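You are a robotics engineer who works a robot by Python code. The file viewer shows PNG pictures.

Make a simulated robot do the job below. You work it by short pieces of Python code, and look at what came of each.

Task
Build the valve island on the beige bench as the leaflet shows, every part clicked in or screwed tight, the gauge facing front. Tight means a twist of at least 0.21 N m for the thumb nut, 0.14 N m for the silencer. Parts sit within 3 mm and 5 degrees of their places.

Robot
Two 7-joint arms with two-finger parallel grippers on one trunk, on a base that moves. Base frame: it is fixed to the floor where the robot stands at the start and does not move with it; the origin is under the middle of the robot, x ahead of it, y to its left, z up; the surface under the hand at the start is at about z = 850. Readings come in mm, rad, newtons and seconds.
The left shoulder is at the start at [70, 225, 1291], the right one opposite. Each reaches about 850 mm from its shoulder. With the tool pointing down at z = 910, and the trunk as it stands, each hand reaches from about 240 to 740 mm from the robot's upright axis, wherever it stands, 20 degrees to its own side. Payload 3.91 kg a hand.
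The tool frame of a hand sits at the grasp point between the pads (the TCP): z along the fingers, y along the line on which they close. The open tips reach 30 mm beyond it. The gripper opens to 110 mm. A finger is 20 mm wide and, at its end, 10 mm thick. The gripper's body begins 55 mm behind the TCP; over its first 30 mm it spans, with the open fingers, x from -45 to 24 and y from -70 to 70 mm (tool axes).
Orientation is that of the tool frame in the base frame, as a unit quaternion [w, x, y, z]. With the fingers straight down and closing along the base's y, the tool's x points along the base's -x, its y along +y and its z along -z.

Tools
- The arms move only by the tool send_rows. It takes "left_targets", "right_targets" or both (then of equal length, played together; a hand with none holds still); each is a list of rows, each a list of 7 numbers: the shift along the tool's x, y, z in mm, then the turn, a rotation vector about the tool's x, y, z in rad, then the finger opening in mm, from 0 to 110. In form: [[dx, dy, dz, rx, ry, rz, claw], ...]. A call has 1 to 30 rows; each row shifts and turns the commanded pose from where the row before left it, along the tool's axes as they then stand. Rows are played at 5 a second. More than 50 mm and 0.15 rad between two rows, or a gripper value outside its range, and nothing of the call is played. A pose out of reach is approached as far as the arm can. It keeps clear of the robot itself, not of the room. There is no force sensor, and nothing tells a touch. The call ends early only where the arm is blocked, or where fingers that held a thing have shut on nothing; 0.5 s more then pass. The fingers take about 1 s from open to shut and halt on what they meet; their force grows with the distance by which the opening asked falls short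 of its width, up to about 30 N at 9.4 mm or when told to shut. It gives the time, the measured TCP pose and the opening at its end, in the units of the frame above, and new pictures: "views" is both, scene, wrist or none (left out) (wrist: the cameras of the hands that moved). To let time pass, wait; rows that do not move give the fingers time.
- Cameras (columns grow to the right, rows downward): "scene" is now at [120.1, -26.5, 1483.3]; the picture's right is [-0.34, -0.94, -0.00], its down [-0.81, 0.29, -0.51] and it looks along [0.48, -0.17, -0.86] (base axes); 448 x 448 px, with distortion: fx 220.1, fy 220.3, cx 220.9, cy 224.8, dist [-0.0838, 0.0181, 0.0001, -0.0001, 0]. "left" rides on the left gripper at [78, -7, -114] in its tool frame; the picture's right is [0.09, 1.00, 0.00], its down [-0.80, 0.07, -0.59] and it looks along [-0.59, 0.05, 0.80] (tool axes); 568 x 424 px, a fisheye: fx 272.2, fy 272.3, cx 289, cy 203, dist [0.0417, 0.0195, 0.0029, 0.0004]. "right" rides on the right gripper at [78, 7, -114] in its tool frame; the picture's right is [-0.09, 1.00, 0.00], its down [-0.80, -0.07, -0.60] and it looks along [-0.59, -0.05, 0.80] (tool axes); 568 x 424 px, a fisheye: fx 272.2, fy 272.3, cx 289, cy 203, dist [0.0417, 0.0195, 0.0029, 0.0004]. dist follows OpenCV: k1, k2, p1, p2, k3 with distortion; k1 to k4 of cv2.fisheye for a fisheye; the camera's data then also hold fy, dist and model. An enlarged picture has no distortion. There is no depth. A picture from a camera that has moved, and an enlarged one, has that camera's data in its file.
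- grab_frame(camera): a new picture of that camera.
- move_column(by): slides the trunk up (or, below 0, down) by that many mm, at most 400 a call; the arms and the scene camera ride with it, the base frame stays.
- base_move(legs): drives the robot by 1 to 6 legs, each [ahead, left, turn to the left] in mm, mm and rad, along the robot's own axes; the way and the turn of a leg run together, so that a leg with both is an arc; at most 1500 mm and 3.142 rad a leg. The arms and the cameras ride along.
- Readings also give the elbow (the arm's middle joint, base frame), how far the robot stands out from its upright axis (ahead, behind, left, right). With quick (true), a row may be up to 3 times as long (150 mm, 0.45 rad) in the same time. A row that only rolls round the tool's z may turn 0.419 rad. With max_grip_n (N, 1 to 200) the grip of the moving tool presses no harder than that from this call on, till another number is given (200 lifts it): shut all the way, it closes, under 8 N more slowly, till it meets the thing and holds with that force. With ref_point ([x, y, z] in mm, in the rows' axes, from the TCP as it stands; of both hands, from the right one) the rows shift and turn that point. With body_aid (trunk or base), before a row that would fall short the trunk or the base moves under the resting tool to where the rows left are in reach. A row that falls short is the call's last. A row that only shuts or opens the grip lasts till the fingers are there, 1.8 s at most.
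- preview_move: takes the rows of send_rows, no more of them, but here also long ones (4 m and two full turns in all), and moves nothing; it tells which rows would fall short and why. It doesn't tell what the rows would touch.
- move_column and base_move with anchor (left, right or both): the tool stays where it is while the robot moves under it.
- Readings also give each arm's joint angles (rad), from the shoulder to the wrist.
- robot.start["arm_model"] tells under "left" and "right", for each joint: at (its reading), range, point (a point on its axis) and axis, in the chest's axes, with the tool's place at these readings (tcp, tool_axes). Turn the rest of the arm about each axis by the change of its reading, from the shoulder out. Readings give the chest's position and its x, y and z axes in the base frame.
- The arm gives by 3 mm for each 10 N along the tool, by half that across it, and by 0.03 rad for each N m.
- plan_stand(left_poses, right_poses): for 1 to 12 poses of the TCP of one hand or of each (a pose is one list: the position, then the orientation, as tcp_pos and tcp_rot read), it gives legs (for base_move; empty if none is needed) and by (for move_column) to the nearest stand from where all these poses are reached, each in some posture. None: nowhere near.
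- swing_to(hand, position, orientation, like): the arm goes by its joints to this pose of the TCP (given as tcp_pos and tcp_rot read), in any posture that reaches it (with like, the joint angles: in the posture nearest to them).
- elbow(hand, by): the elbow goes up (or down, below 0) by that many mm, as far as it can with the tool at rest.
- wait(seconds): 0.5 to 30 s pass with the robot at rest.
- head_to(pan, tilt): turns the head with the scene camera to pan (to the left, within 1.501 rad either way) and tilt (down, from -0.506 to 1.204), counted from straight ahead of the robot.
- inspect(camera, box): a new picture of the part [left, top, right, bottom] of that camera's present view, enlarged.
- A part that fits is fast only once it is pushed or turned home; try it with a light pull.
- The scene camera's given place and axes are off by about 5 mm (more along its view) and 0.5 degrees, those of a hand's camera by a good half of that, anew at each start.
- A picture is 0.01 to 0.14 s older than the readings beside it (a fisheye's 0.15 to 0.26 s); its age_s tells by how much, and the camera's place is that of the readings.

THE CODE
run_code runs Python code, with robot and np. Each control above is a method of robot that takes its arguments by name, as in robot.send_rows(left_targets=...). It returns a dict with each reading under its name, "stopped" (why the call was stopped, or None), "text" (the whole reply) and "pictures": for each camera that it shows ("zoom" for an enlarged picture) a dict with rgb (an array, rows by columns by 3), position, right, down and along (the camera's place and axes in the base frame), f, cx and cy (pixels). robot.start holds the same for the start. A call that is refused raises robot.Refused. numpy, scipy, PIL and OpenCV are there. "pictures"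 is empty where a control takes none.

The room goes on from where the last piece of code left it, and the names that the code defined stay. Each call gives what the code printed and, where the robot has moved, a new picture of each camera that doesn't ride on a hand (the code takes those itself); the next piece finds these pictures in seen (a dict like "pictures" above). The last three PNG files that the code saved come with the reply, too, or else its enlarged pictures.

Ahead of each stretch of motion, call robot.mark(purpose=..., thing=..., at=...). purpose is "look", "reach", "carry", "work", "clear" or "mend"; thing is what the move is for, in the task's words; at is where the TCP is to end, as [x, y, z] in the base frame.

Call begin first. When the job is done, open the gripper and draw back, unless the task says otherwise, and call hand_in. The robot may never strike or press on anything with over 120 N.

Request:
begin()

```text
The code runs in /workdir/runs/start0.
time_s: 0.0
left_tcp_pos: [511.7, -19.4, 1162.6]
left_tcp_rot: [-0.001, 0.0, 1.0, 0.001]
left_finger_gap: 109.8
left_joint angles: [2.08, 0.047, -1.869, 1.29, -1.461, 0.559, 2.768]
left_elbow: [333.8, 219.9, 1433.5]
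right_tcp_pos: [299.8, -380.8, 1184.2]
right_tcp_rot: [-0.001, 0.0, 1.0, 0.001]
right_finger_gap: 109.7
right_joint angles: [0.447, 2.155, -0.115, 2.314, -1.464, 0.639, 2.18]
right_elbow: [17.7, -478.4, 1447.4]
trunk travel left (down, up): [-786.0, 154.0]
robot x, y, heading: [-0.6, -0.1, -0.003]
stands out: [561.0, 265.0, 289.0, 560.0]
chest position: [4.7, -2.4, 1291.8]
chest axes: [[1.0, 0.0, -0.0033], [0.0, 1.0, 0.0019], [0.0033, -0.0019, 1.0]]
head pan, tilt: [-0.349, 1.033]
at 0 s; pictures: scene
```

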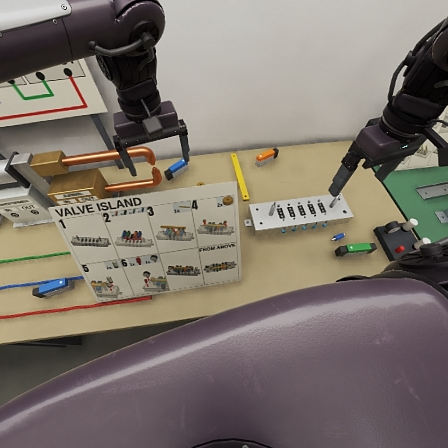

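```python
from PIL import Image
print(robot.start.keys())
print(robot.start['text'])
print(robot.start['arm_model'])
def save(p,name,scale=1):
    im=Image.fromarray(p['rgb'])
    if scale!=1: im=im.resize((int(im.width*scale),int(im.height*scale)),Image.LANCZOS)
    im.save(name)
r=robot.inspect(camera='scene',box=[45,175,245,310])
print(r['text']);print({k:v for k,v in r['pictures']['zoom'].items() if k!='rgb'}, r['pictures']['zoom']['rgb'].shape)
save(r['pictures']['zoom'],'a.png',2)
r=robot.grab_frame(camera='left');save(r['pictures']['left'],'b.png',2)
print({k:v for k,v in r['pictures']['left'].items() if k!='rgb'})
r=robot.grab_frame(camera='right');save(r['pictures']['right'],'c.png',2)
```

```text
dict_keys(['stopped', 'text', 'time_s', 'left_tcp_pos', 'left_tcp_rot', 'left_finger_gap', 'left_joint angles', 'left_elbow', 'right_tcp_pos', 'right_tcp_rot', 'right_finger_gap', 'right_joint angles', 'right_elbow', 'trunk travel left (down, up)', 'robot x, y, heading', 'stands out', 'chest position', 'chest axes', 'head pan, tilt', 'pictures', 'arm_model'])
time_s: 0.0
left_tcp_pos: [511.7, -19.4, 1162.6]
left_tcp_rot: [-0.001, 0.0, 1.0, 0.001]
left_finger_gap: 109.8
left_joint angles: [2.08, 0.047, -1.869, 1.29, -1.461, 0.559, 2.768]
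left_elbow: [333.8, 219.9, 1433.5]
right_tcp_pos: [299.8, -380.8, 1184.2]
right_tcp_rot: [-0.001, 0.0, 1.0, 0.001]
right_finger_gap: 109.7
right_joint angles: [0.447, 2.155, -0.115, 2.314, -1.464, 0.639, 2.18]
right_elbow: [17.7, -478.4, 1447.4]
trunk travel left (down, up): [-786.0, 154.0]
robot x, y, heading: [-0.6, -0.1, -0.003]
stands out: [561.0, 265.0, 289.0, 560.0]
chest position: [4.7, -2.4, 1291.8]
chest axes: [[1.0, 0.0, -0.0033], [0.0, 1.0, 0.0019], [0.0033, -0.0019, 1.0]]
head pan, tilt: [-0.349, 1.033]
{'left': {'at': [2.07991, 0.0473, -1.86995, 1.29015, -1.46014, 0.5592, 2.76792], 'range': [[-1.15192, 2.96706], [-0.40143, 2.56563], [-2.56563, 2.56563], [0.03491, 2.51327], [-1.46608, 1.46608], [-2.00713, 2.00713], [-3.00197, 3.00197]], 'point': [[65.8, 157.4, 0.1], [65.8, 227.4, 0.0], [144.1, 231.8, 44.1], [330.6, 222.8, 142.2], [465.4, -28.7, 127.8], [502.9, -14.4, 64.4], [503.2, -14.6, 9.4]], 'axis': [[0.0, -1.0, 0.0019], [-0.4903, 0.0016, 0.8716], [-0.8706, -0.0481, -0.4897], [0.4564, 0.2928, -0.8402], [-0.7856, -0.3107, -0.535], [-0.3648, 0.9311, -0.0051], [-0.0068, 0.0029, 1.0]], 'slides': [False, False, False, False, False, False, False], 'tcp': [504.1, -15.0, -125.6], 'tool_axes': [[-1.0, 0.0003, -0.0068], [0.0003, 1.0, -0.0029], [0.0068, -0.0029, -1.0]]}, 'right': {'at': [0.44646, 2.15478, -0.11572, 2.31361, -1.46346, 0.63862, 2.18027], 'range': [[-1.15192, 2.96706], [-0.40143, 2.56563], [-2.56563, 2.56563], [0.03491, 2.51327], [-1.46608, 1.46608], [-2.00713, 2.00713], [-3.00197, 3.00197]], 'point': [[65.8, -152.6, 0.7], [65.8, -222.6, 0.8], [44.2, -297.6, 45.7], [12.6, -473.8, 157.2], [264.5, -339.6, 145.6], [290.4, -376.4, 85.6], [290.8, -376.5, 30.6]], 'axis': [[0.0, -1.0, 0.0019], [-0.9006, -0.0008, -0.4347], [-0.2397, -0.8333, 0.4982], [-0.2562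, 0.5492, 0.7954], [0.4568, -0.6564, 0.6004], [0.8196, 0.573, 0.003], [0.0055, -0.0027, -1.0]], 'slides': [False, False, False, False, False, False, False], 'tcp': [291.5, -376.9, -104.3], 'tool_axes': [[-1.0, -0.0007, -0.0055], [-0.0006, 1.0, -0.0027], [0.0055, -0.0027, -1.0]]}}
2.12 times; it has an f, cx and cy of its own
{'position': array([ 120.1,  -26.5, 1483.3]), 'right': array([-3.421e-01, -9.396e-01, -6.000e-04]), 'down': array([-0.8091,  0.2949, -0.5083]), 'along': array([ 0.4778, -0.1734, -0.8612]), 'f': 465.9, 'cx': 396.1, 'cy': 183.7, 'age_s': 0.134} (448, 448, 3)
{'position': array([ 433.5,  -25.2, 1276.6]), 'right': array([-0.088 ,  0.9961,  0.0016]), 'down': array([0.8006, 0.0698, 0.5952]), 'along': array([ 0.5928,  0.0536, -0.8035]), 'f': 272.2, 'cx': 289.0, 'cy': 203.0, 'fy': 272.3, 'dist': array([0.0417, 0.0195, 0.0029, 0.0004]), 'model': 'fisheye', 'age_s': 0.216}
at 0 s; pictures: a.png, b.png, c.png
```

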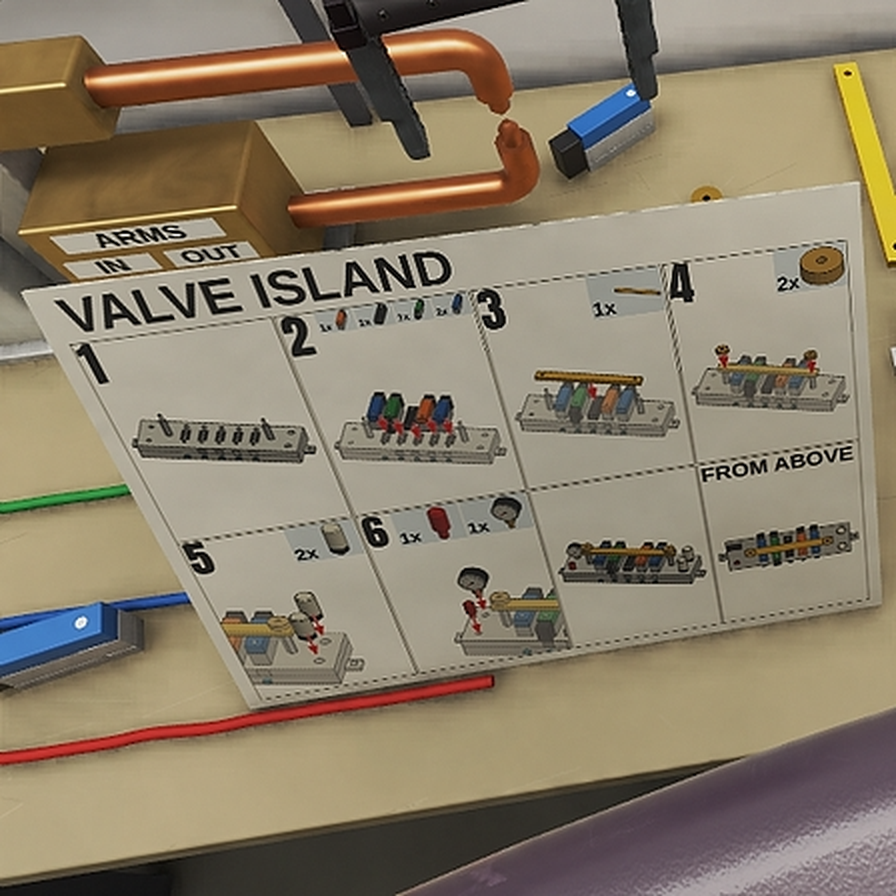

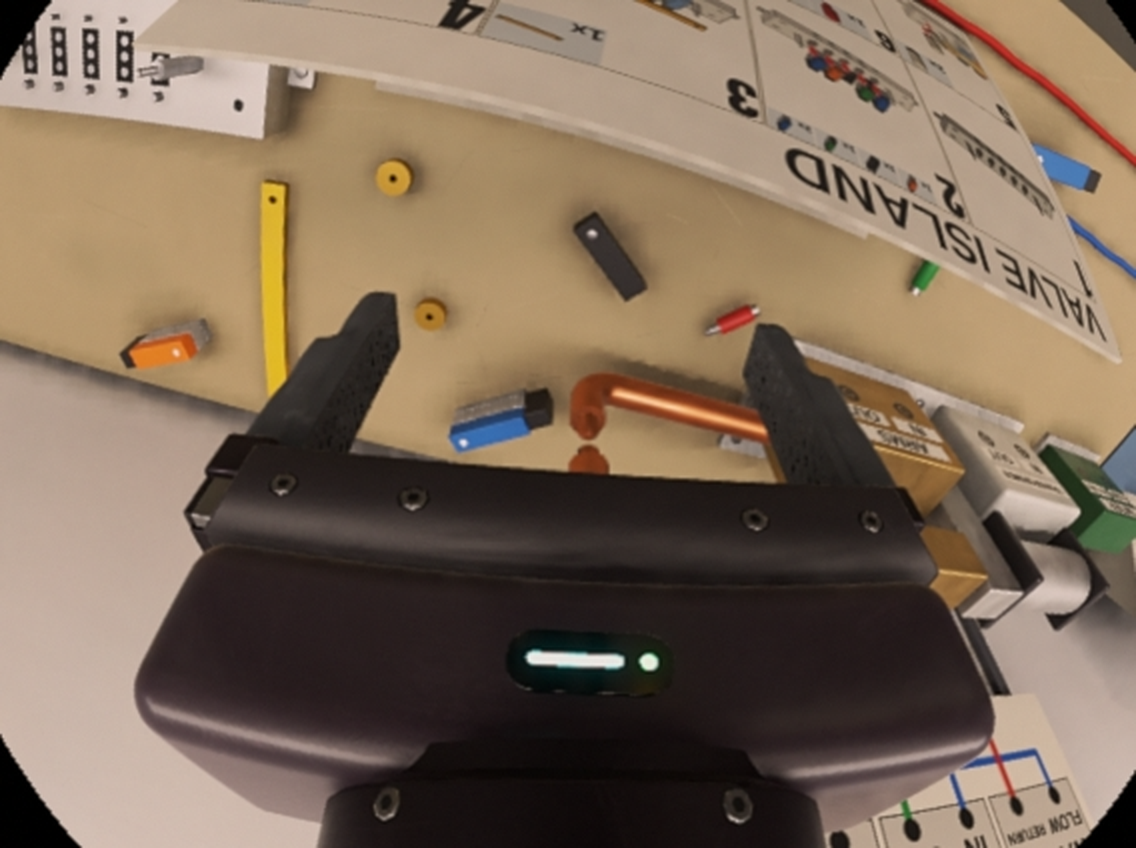

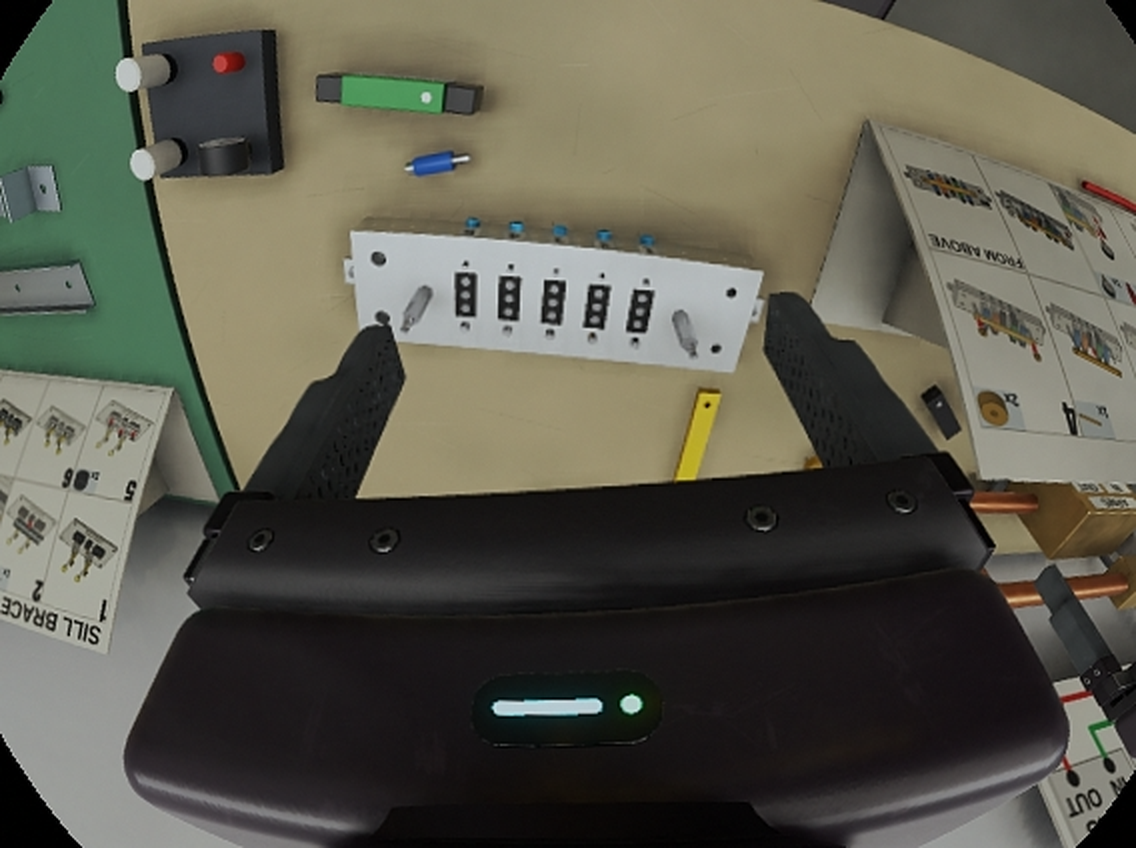

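```python
def zoom(cam,box,name=None,scale=2):
    r=robot.inspect(camera=cam,box=[int(b) for b in box])
    p=r['pictures']['zoom']
    if name: save(p,name,scale)
    return p
def tile(ps,name,cols=2,scale=1.5,rot=False):
    ims=[Image.fromarray(p['rgb']) for p in ps]
    if rot: ims=[i.rotate(180) for i in ims]
    ims=[i.resize((int(i.width*scale),int(i.height*scale)),Image.LANCZOS) for i in ims]
    w=max(i.width for i in ims);h=max(i.height for i in ims)
    rows=(len(ims)+cols-1)//cols
    o=Image.new('RGB',(w*cols,h*rows))
    for k,i in enumerate(ims): o.paste(i,((k%cols)*w,(k//cols)*h))
    o.save(name)
tile([zoom('scene',b) for b in ([60,212,118,270],[102,200,160,258],[146,192,204,250],[186,190,240,244])],'a.png')
tile([zoom('scene',b) for b in ([80,255,135,310],[120,248,175,303],[160,245,210,295],[194,240,242,288])],'b.png')
```

```text
at 0 s; pictures: a.png, b.png
```

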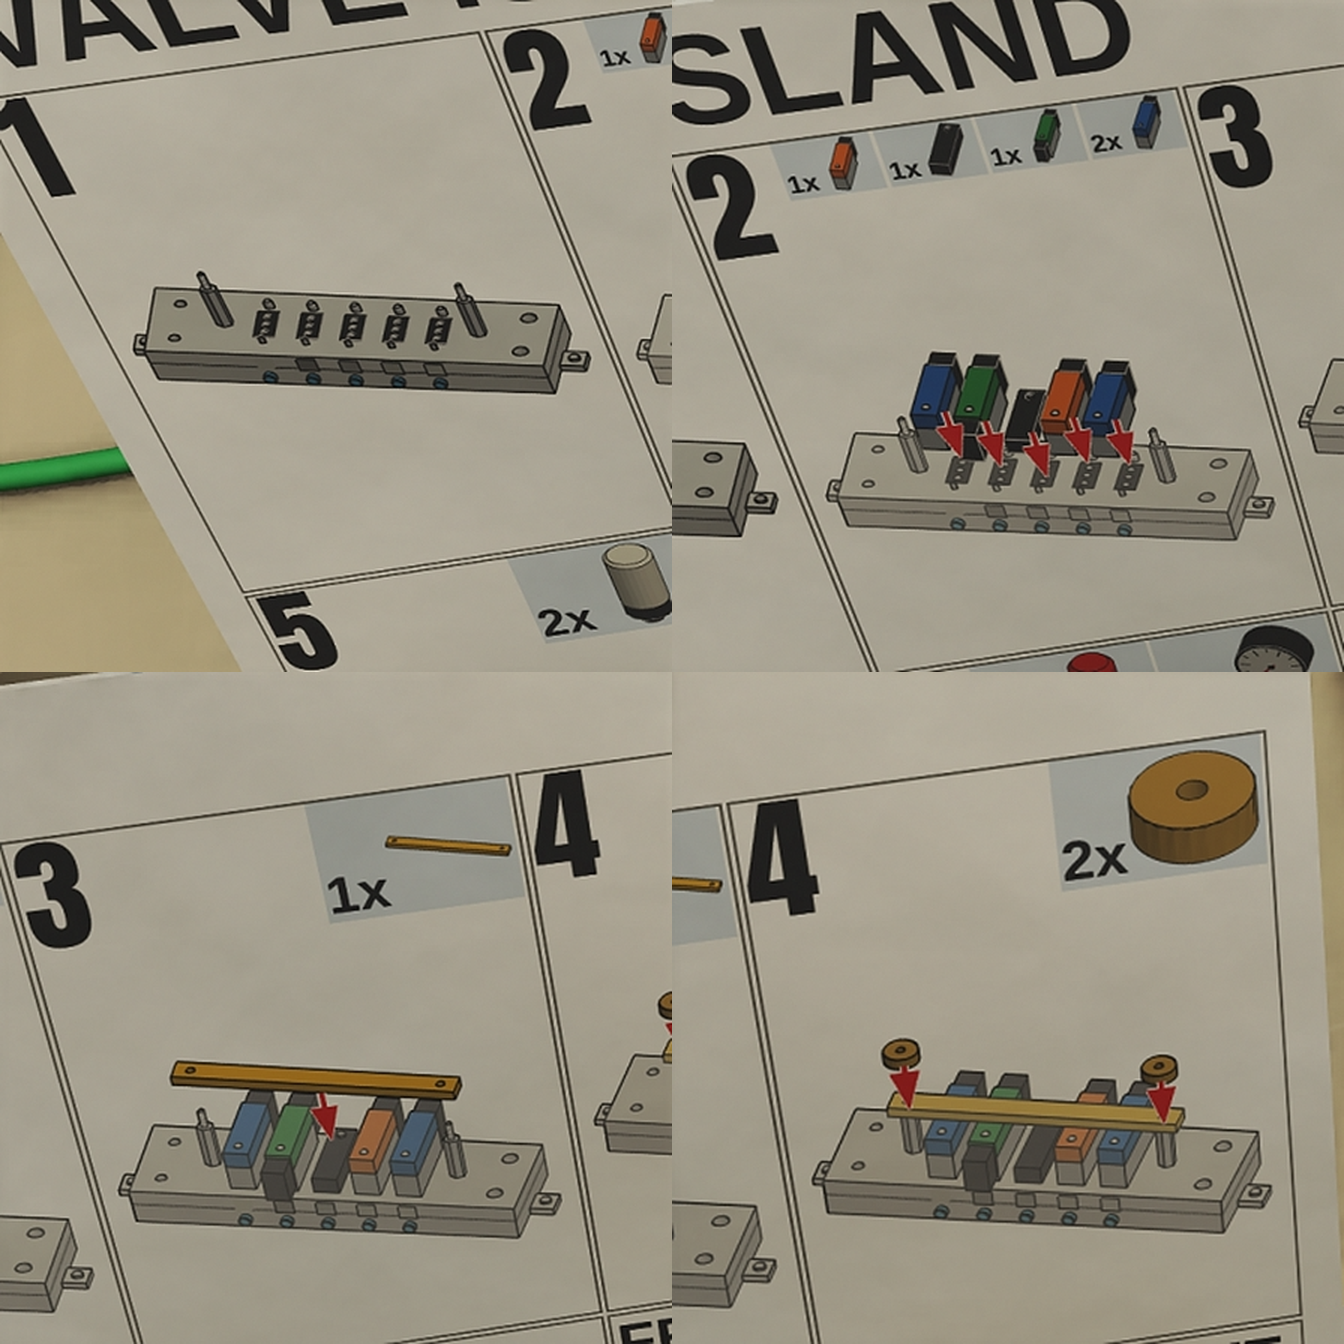

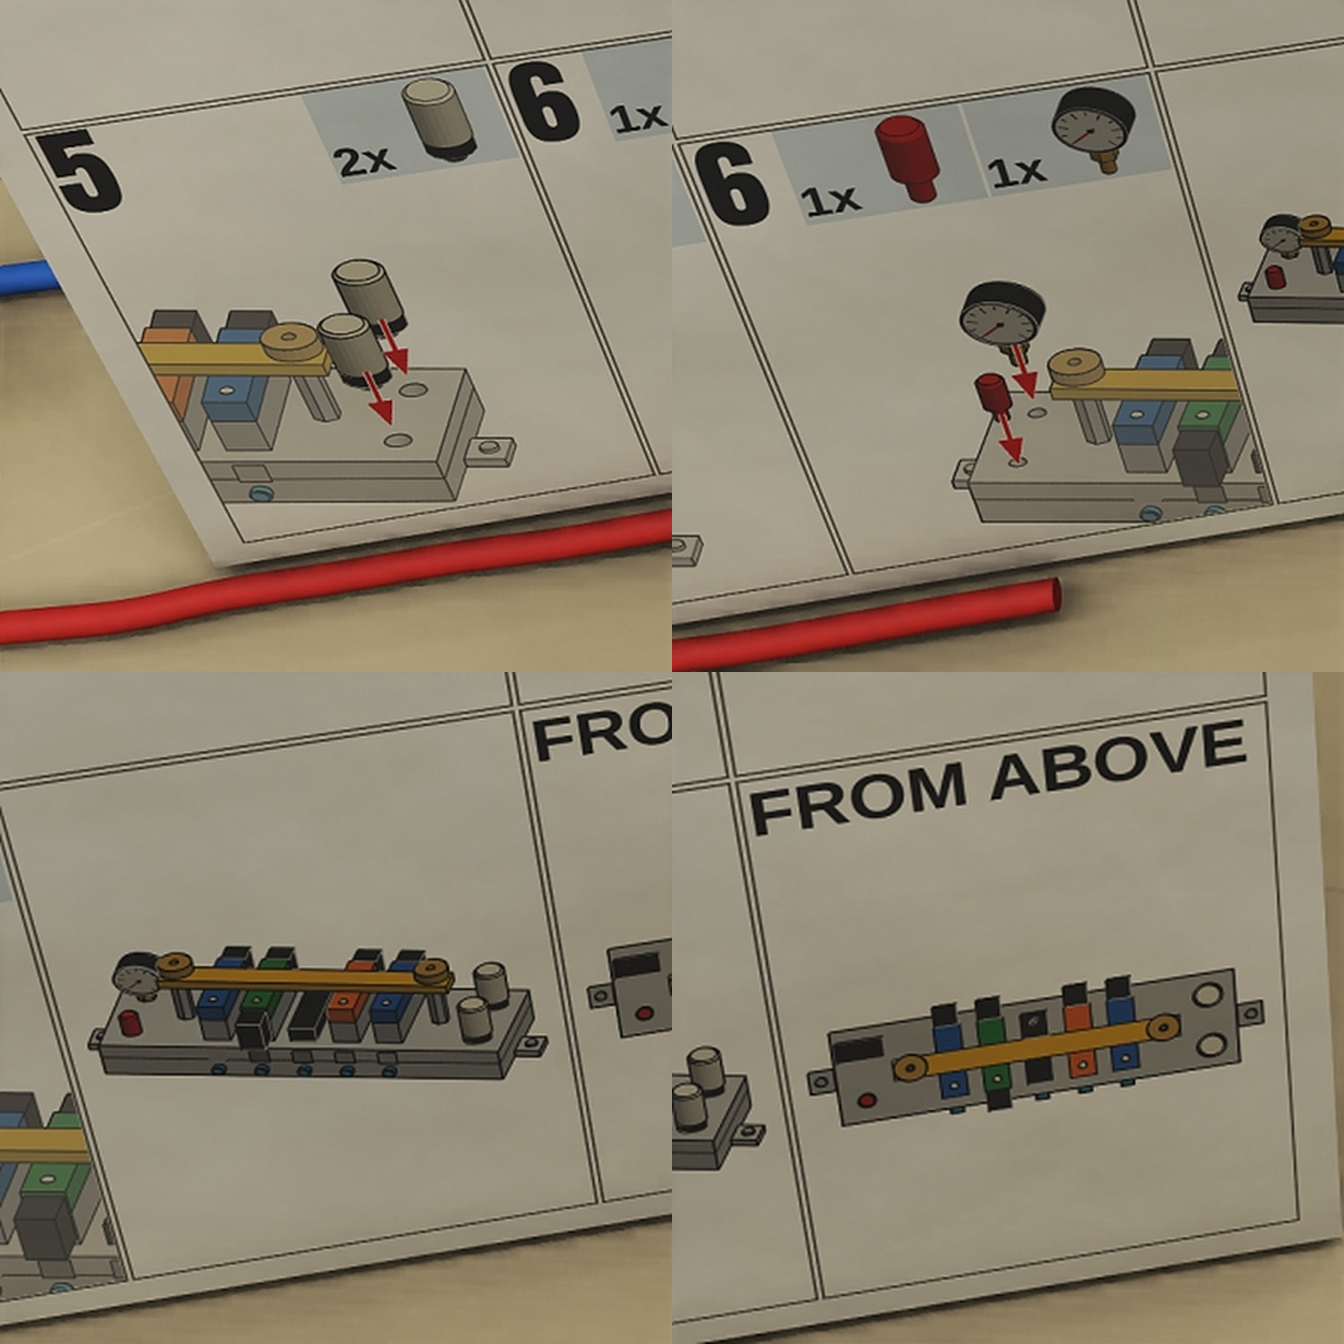

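```python
tile([zoom('scene',b) for b in ([114,222,152,260],[198,250,236,288],[108,198,152,242],[164,250,204,290])],'a.png')
tile([zoom('scene',b) for b in ([240,180,300,240],[295,180,355,240],[325,215,385,275],[368,205,428,265])],'b.png')
tile([zoom('right',b) for b in ([50,5,150,105],[150,15,250,115],[165,90,285,210],[275,95,395,215])],'c.png',rot=True)
```

```text
at 0 s; pictures: a.png, b.png, c.png
```

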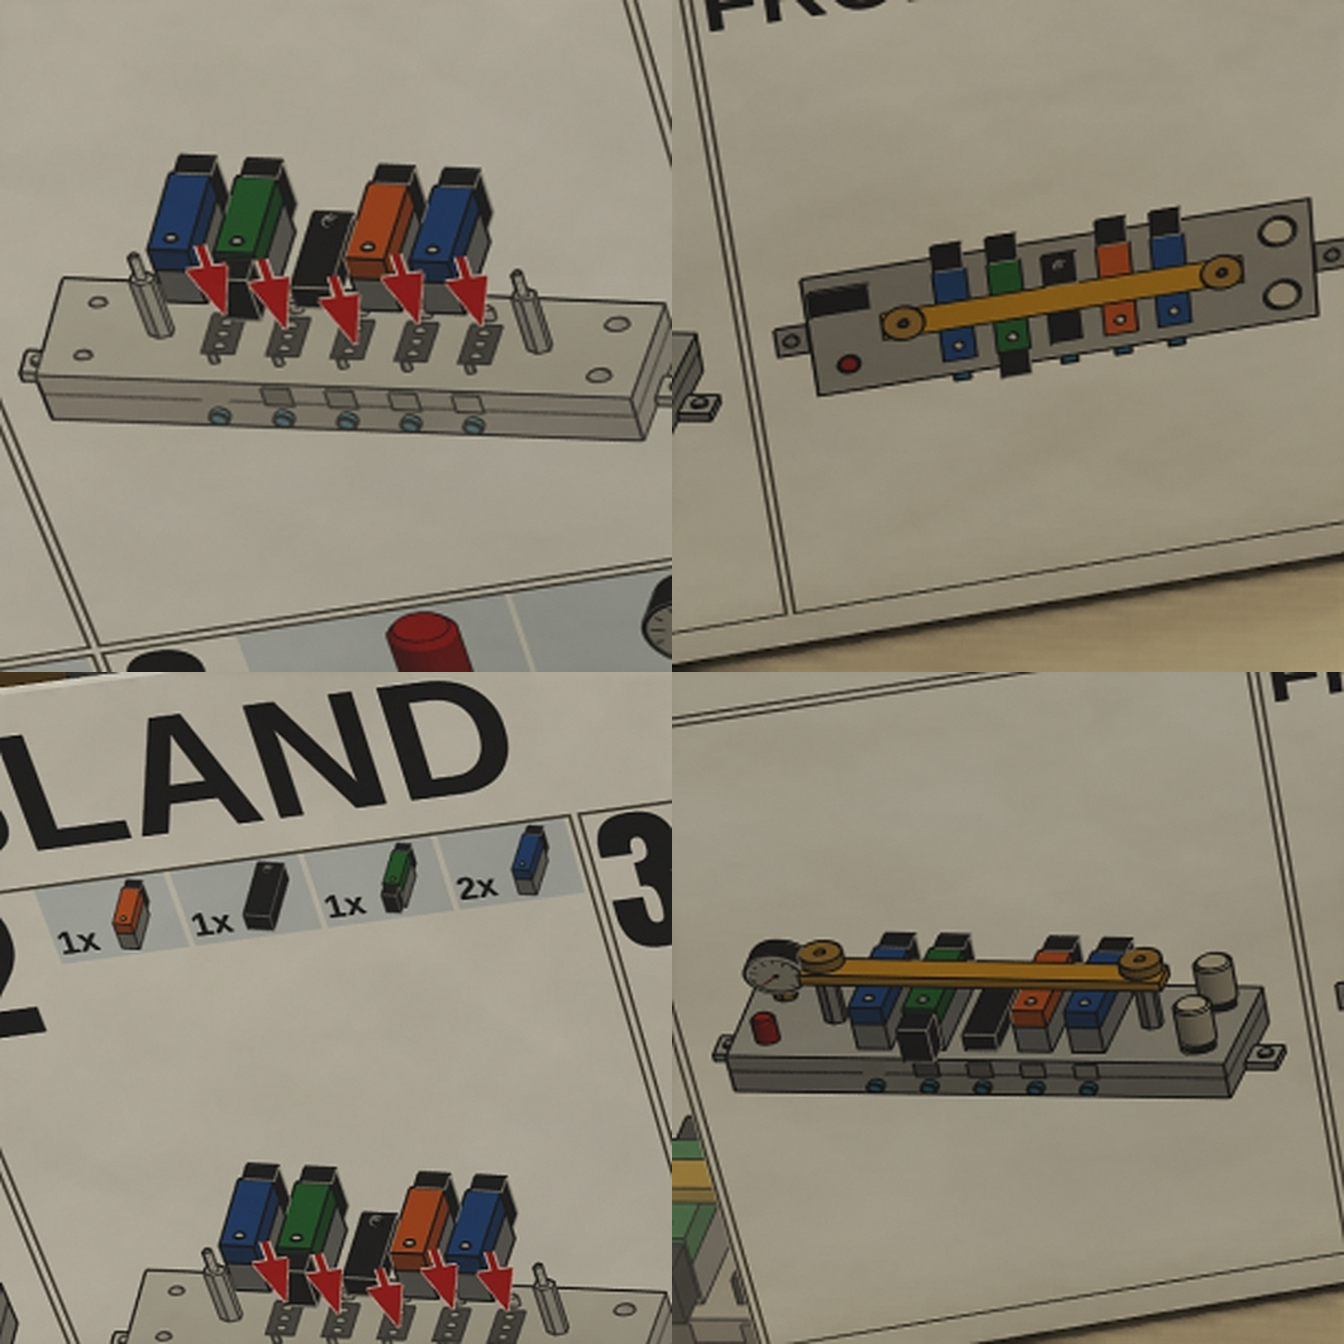

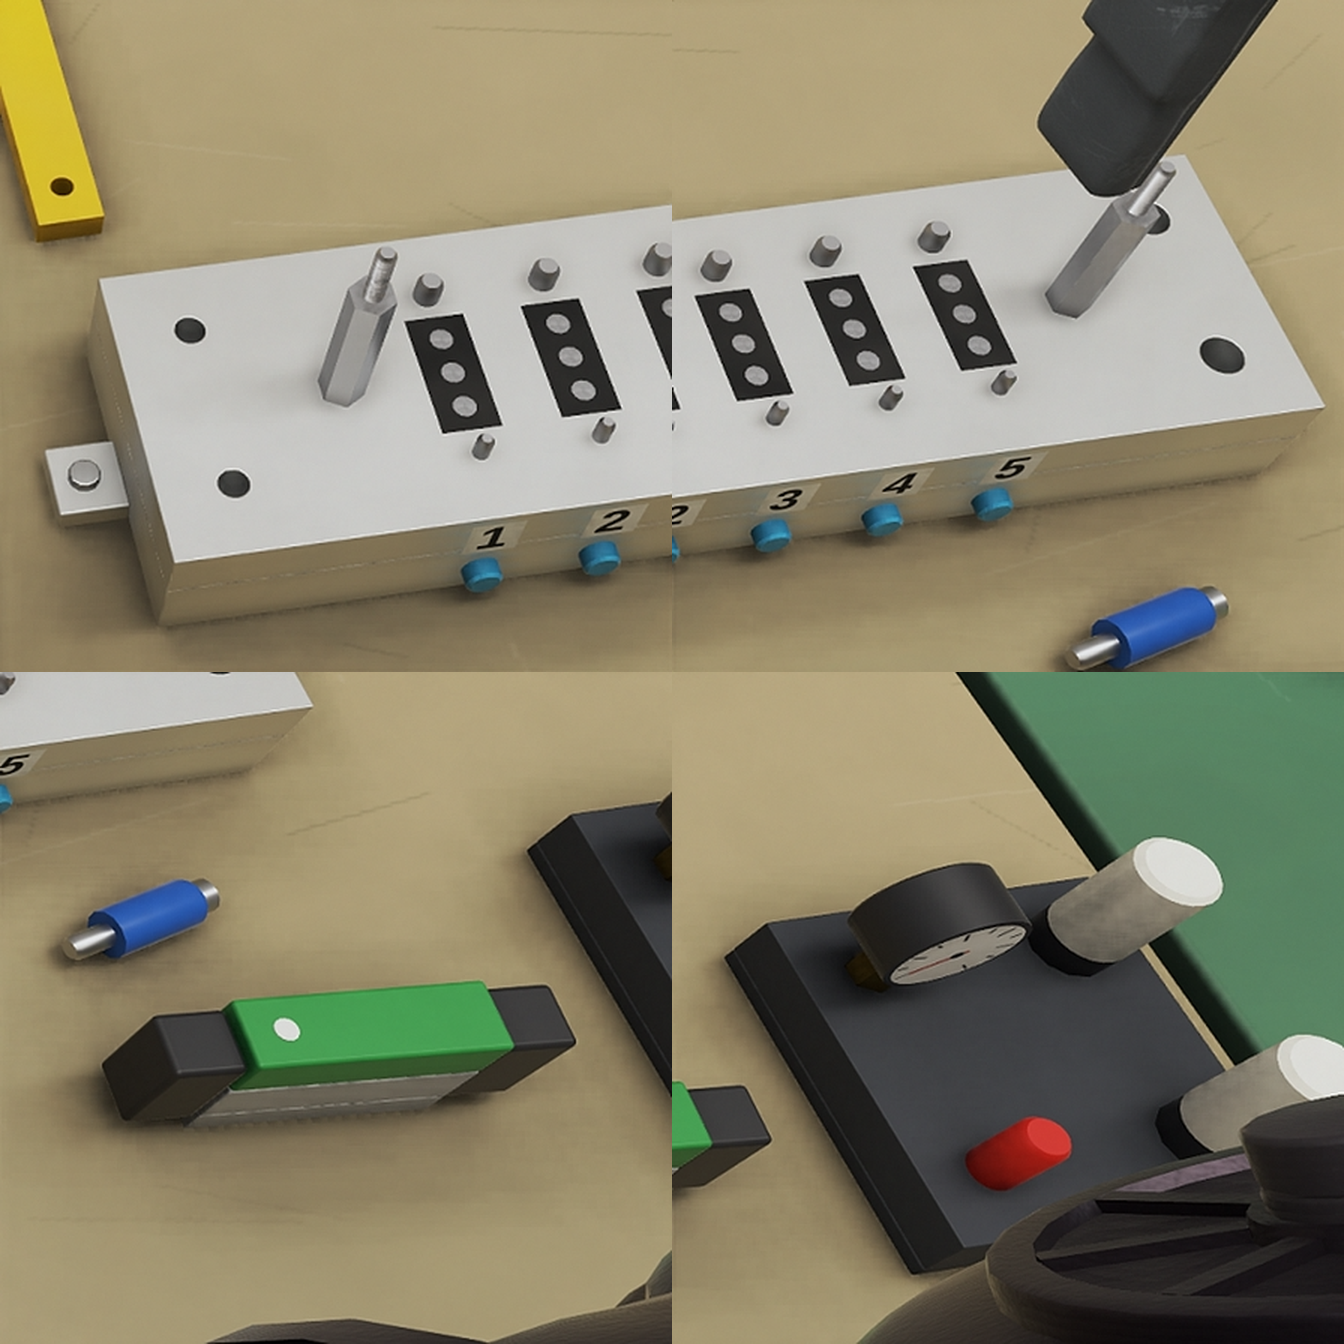

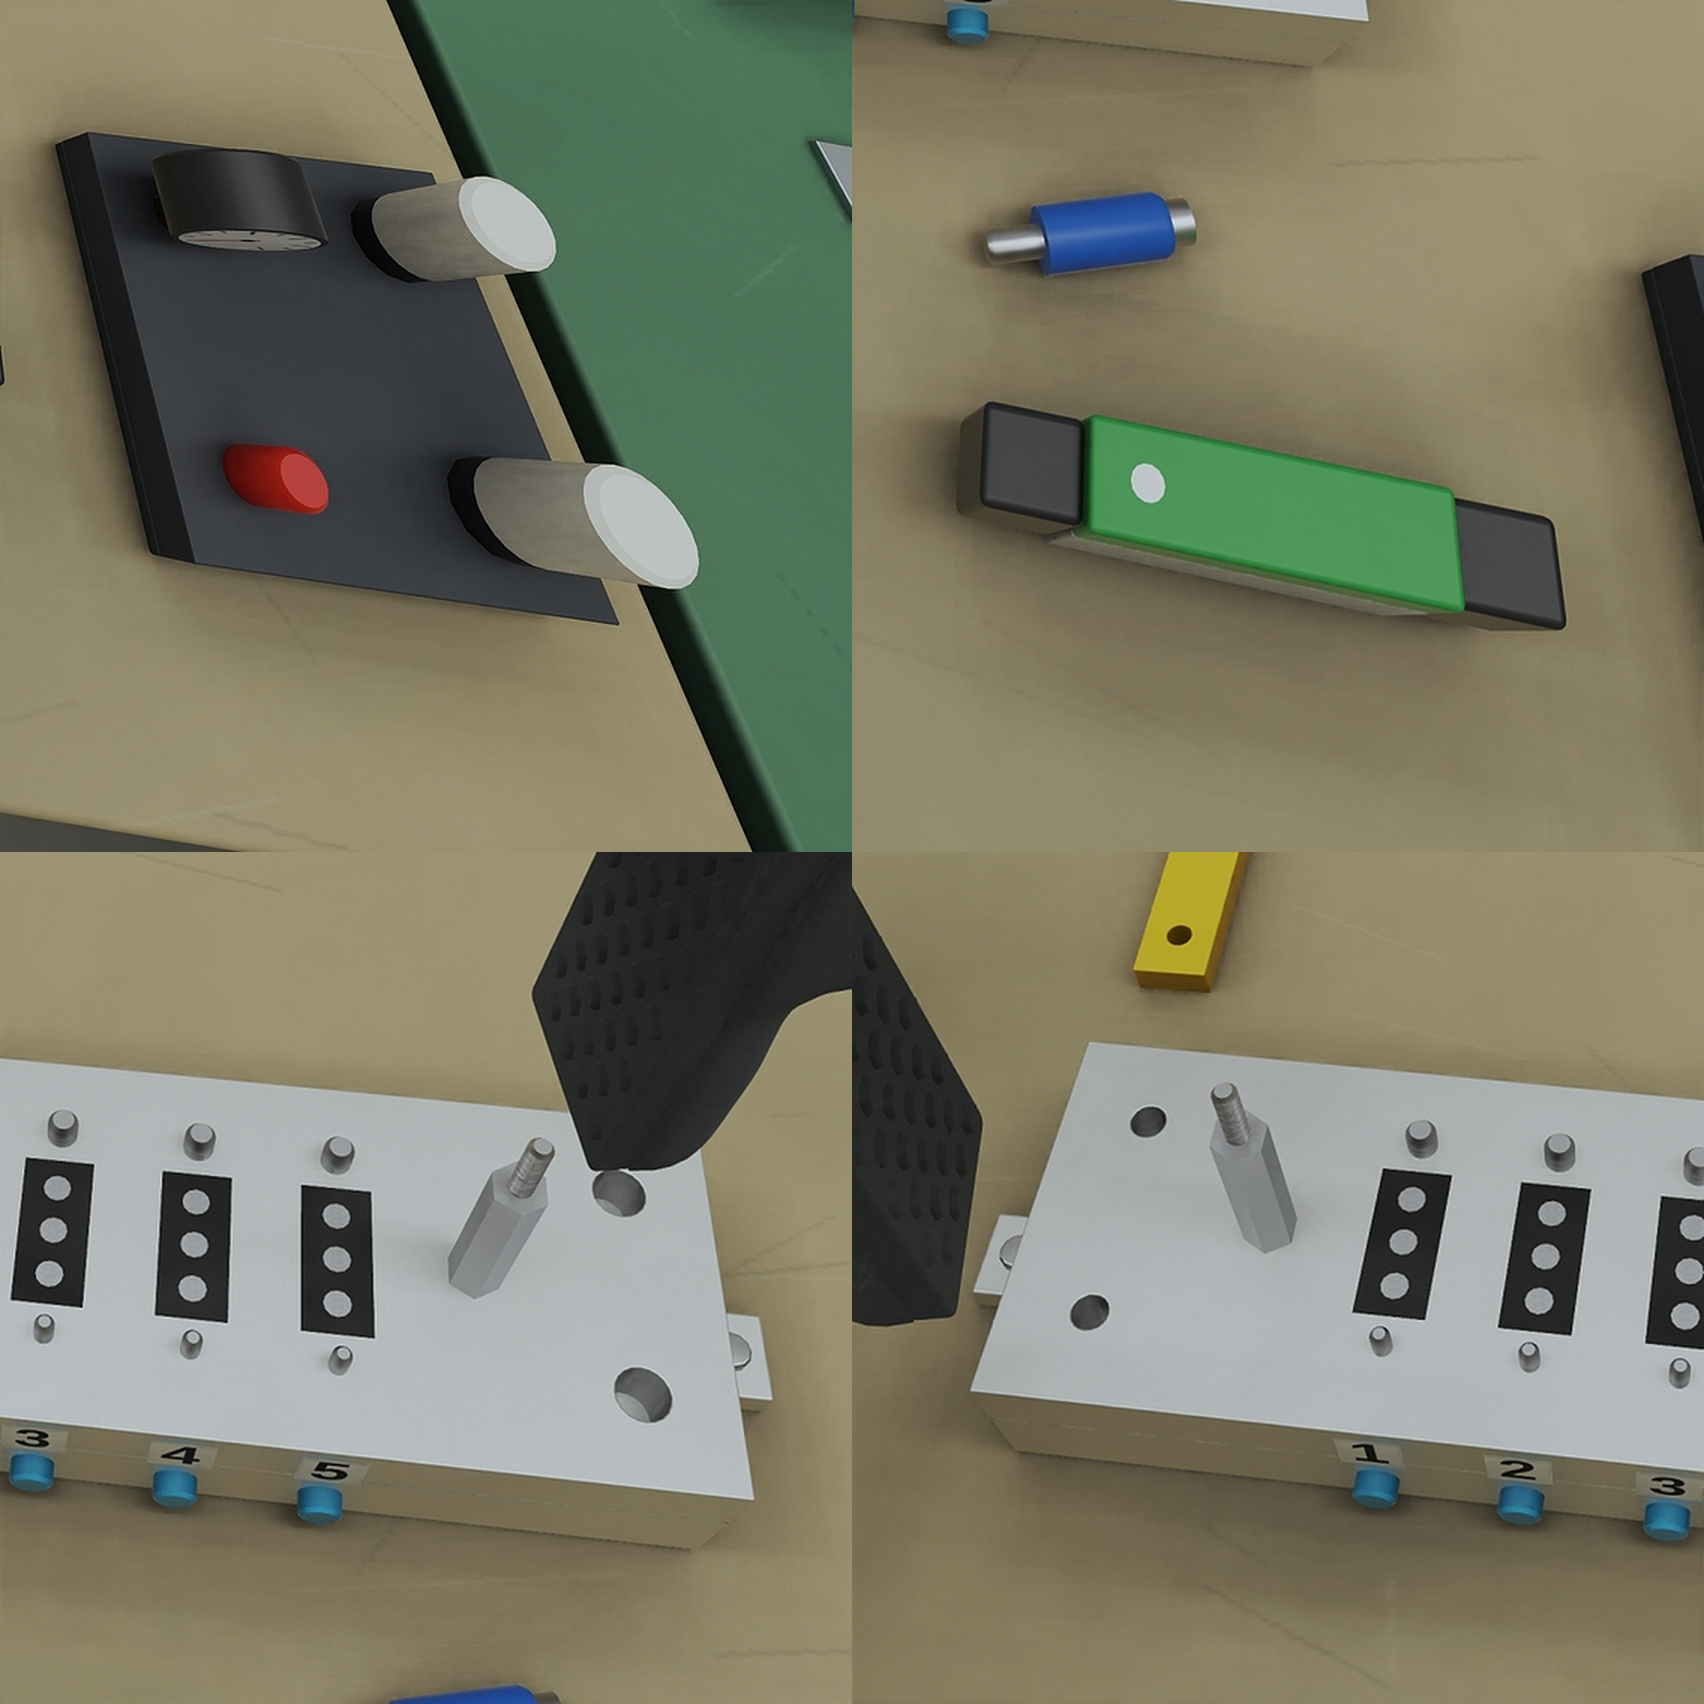

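```python
import cv2, time, pickle
from scipy.spatial.transform import Rotation as Rot
from scipy.optimize import least_squares
from PIL import ImageDraw
np.set_printoptions(precision=2,suppress=True,linewidth=160)
PICS={}
state=dict(robot.start)
def q2R(q): return Rot.from_quat([q[1],q[2],q[3],q[0]]).as_matrix()
def R2q(R):
    q=Rot.from_matrix(R).as_quat(); return [q[3],q[0],q[1],q[2]]
def Z(key,cam,box):
    r=robot.inspect(camera=cam,box=[int(round(b)) for b in box])
    p=r['pictures']['zoom']; p['cam']=cam; p['box']=box
    for h in('left','right'):
        p[h]=(np.array(state[h+'_tcp_pos']),np.array(state[h+'_tcp_rot'])) if False else None
    p['right']=r['pictures']['zoom'].get('right')
    return p
r=robot.inspect(camera='left',box=[170,60,250,180]); print(r.keys()); print(r['text']); print({k:v for k,v in r['pictures']['zoom'].items() if k!='rgb'}, r['pictures']['zoom']['rgb'].shape)
print(repr(r['pictures']['zoom']['right'].tolist()), repr(robot.start['left_tcp_rot']), repr(robot.start['left_tcp_pos']))
r=robot.grab_frame(camera='left'); print(r.keys(), r['text'])
```

```text
dict_keys(['stopped', 'text', '4.00 times; it has an f, cx and cy of its own', 'pictures'])
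4.00 times; it has an f, cx and cy of its own
{'position': array([ 433.5,  -25.2, 1276.6]), 'right': array([-0.09,  1.  ,  0.  ]), 'down': array([0.8 , 0.07, 0.6 ]), 'along': array([ 0.59,  0.05, -0.8 ]), 'f': 1089.6, 'cx': 637.8, 'cy': 660.6, 'age_s': 0.216} (568, 568, 3)
[-0.088, 0.9961, 0.0016] [-0.001, 0.0, 1.0, 0.001] [511.7, -19.4, 1162.6]
dict_keys(['stopped', 'text', 'taken', 'pictures']) taken
at 0 s; pictures: 025_zoom.png
```

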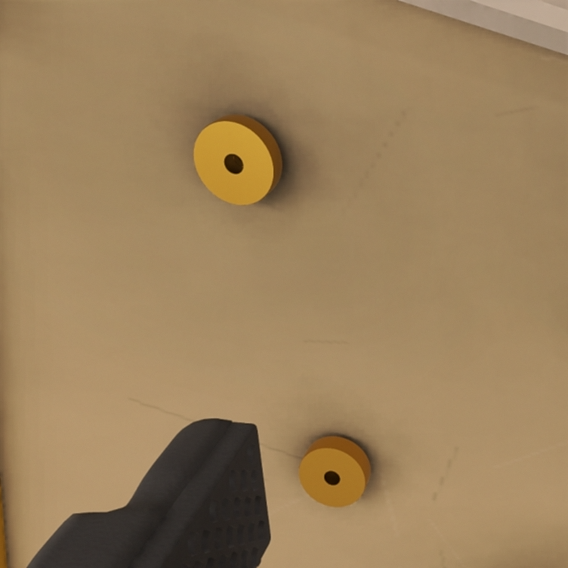

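```python
def Z(key,cam,box):
    r=robot.inspect(camera=cam,box=[int(round(b)) for b in box])
    p=dict(r['pictures']['zoom']); p['cam']=cam; p['box']=box
    p['st']={k:state[k] for k in state if k not in('pictures','text','arm_model')}
    PICS[key]=p
    return p
def G(key,cam):
    r=robot.grab_frame(camera=cam)
    p=dict(r['pictures'][cam]); p['cam']=cam
    p['st']={k:state[k] for k in state if k not in('pictures','text','arm_model')}
    PICS[key]=p
    return p
def camR(p):
    R=np.array([p['right'],p['down'],p['along']],float).T
    U,_,V=np.linalg.svd(R); return U@V
def P_(p): return PICS[p] if isinstance(p,str) else p
CORR={'left':np.zeros(6),'right':np.zeros(6),'scene':np.zeros(6)}  # in camera axes: t(3), r(3)
def campose(p,corr=None):
    p=P_(p); c=CORR[p['cam']] if corr is None else corr
    R=camR(p); return np.array(p['position'],float)+R@c[:3], R@Rot.from_rotvec(c[3:]).as_matrix()
def raycam(p,u,v):
    p=P_(p); fy=p.get('fy',p['f'])
    K=np.array([[p['f'],0,p['cx']],[0,fy,p['cy']],[0,0,1]])
    if 'dist' in p and p['dist'] is not None:
        pt=np.array([[[u,v]]],float)
        if p.get('model')=='fisheye': x,y=cv2.fisheye.undistortPoints(pt,K,np.array(p['dist'],float))[0,0]
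        else: x,y=cv2.undistortPoints(pt,K,np.array(p['dist'],float))[0,0]
    else: x,y=(u-p['cx'])/p['f'],(v-p['cy'])/fy
    d=np.array([x,y,1]); return d/np.linalg.norm(d)
def ray(p,u,v,corr=None):
    o,R=campose(p,corr); return o,R@raycam(p,u,v)
def onz(p,u,v,z):
    o,d=ray(p,u,v); return o+d*(z-o[2])/d[2]
def proj(p,X,corr=None):
    p=P_(p); o,R=campose(p,corr); X=np.atleast_2d(np.array(X,float)); C=(X-o)@R
    fy=p.get('fy',p['f']); K=np.array([[p['f'],0,p['cx']],[0,fy,p['cy']],[0,0,1]])
    if 'dist' in p and p['dist'] is not None:
        if p.get('model')=='fisheye': uv=cv2.fisheye.projectPoints(C.reshape(-1,1,3),np.zeros(3),np.zeros(3),K,np.array(p['dist'],float))[0].reshape(-1,2)
        else: uv=cv2.projectPoints(C,np.zeros(3),np.zeros(3),K,np.array(p['dist'],float))[0].reshape(-1,2)
    else: uv=np.c_[C[:,0]/C[:,2]*p['f']+p['cx'],C[:,1]/C[:,2]*fy+p['cy']]
    return uv if len(uv)>1 else uv[0]
def tri(obs):
    A=np.zeros((3,3));b=np.zeros(3);rs=[ray(*o) for o in obs]
    for o,d in rs:
        M=np.eye(3)-np.outer(d,d);A+=M;b+=M@o
    X=np.linalg.solve(A,b)
    return X,[round(float(np.linalg.norm(np.cross(X-o,d))),2) for o,d in rs]
def show(keys,name,cols=2,scale=1,marks=None):
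    ims=[]
    for k in keys:
        im=Image.fromarray(P_(k)['rgb'])
        if scale!=1: im=im.resize((int(im.width*scale),int(im.height*scale)),Image.LANCZOS)
        d=ImageDraw.Draw(im); d.text((3,3),k if isinstance(k,str) else '',fill=(255,0,255))
        if marks is not None:
            for uv in np.atleast_2d(proj(k,marks)):
                x,y=(uv+0.5)*scale-0.5; d.line([x-4,y,x+4,y],fill=(255,0,255)); d.line([x,y-4,x,y+4],fill=(255,0,255))
        ims.append(im)
    w=max(i.width for i in ims);h=max(i.height for i in ims); cols=min(cols,len(ims))
    o=Image.new('RGB',(w*cols,h*((len(ims)+cols-1)//cols)))
    for k,i in enumerate(ims): o.paste(i,((k%cols)*w,(k//cols)*h))
    o.save(name)
G('S0','scene');G('L0','left');G('R0','right')
Z('L0nut','left',[170,60,250,180]);Z('L0blk','left',[265,88,345,168]);Z('L0blue','left',[210,170,290,250]);Z('L0or','left',[50,140,115,205]);Z('L0bar','left',[80,85,200,205]);Z('L0man','left',[60,0,165,80])
show(['L0blk','L0blue','L0or','L0bar'],'a.png')
Z('S0blue2','scene',[25,260,80,315]);Z('S0blue','scene',[155,148,197,190]);Z('S0or','scene',[246,136,288,178]);Z('S0bar','scene',[212,148,268,204]);Z('S0left','scene',[0,130,170,300]);Z('S0right','scene',[340,130,448,270])
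show(['S0blue2','S0blue','S0or','S0bar','S0left','S0right'],'b.png',cols=3)
```

```text
at 0 s; pictures: a.png, b.png
```

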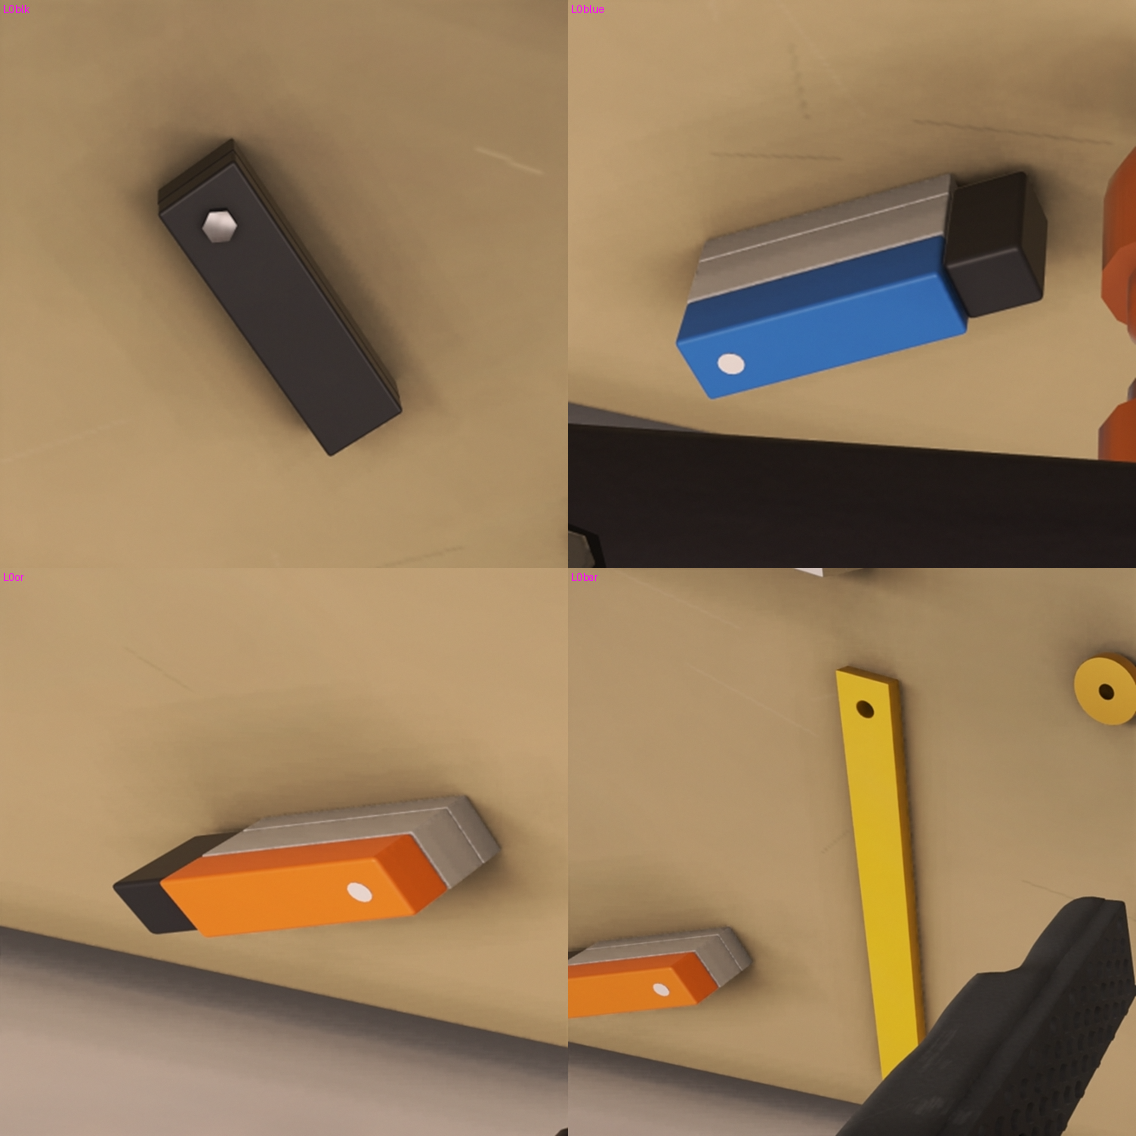

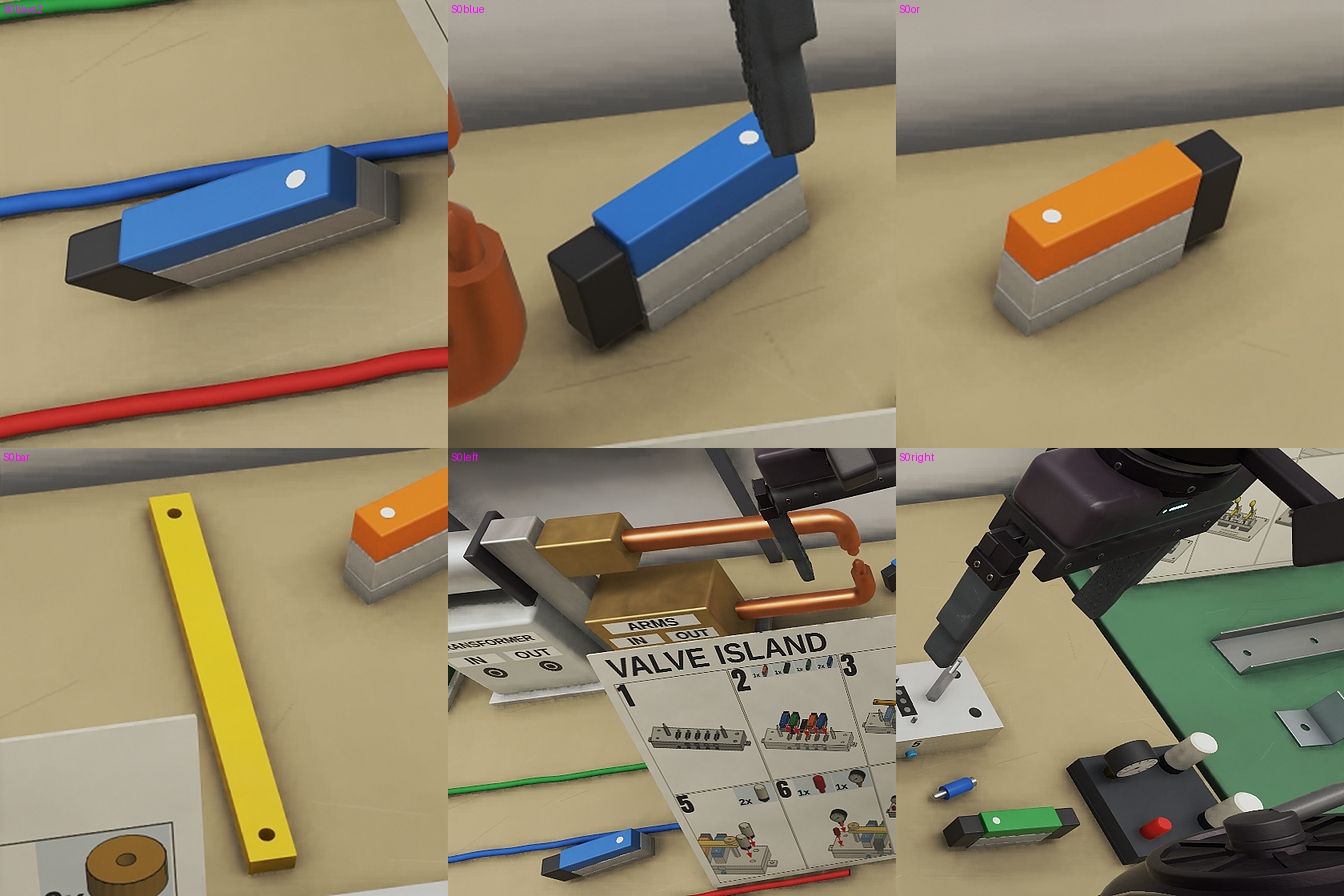

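```python
Z('S0m1','scene',[244,185,300,241]);Z('S0m2','scene',[298,180,354,236]);Z('S0gr','scene',[330,225,380,275]);Z('S0tray','scene',[370,210,440,280])
Z('R0m1','right',[285,100,385,200]);Z('R0m2','right',[175,95,275,195]);Z('R0gr','right',[155,5,245,95]);Z('R0tray','right',[50,5,150,105])
show(['S0m1','S0m2','S0gr','S0tray'],'a.png')
show(['R0m1','R0m2','R0gr','R0tray'],'b.png')
show(['L0man','L0nut'],'c.png')
```

```text
at 0 s; pictures: a.png, b.png, c.png
```

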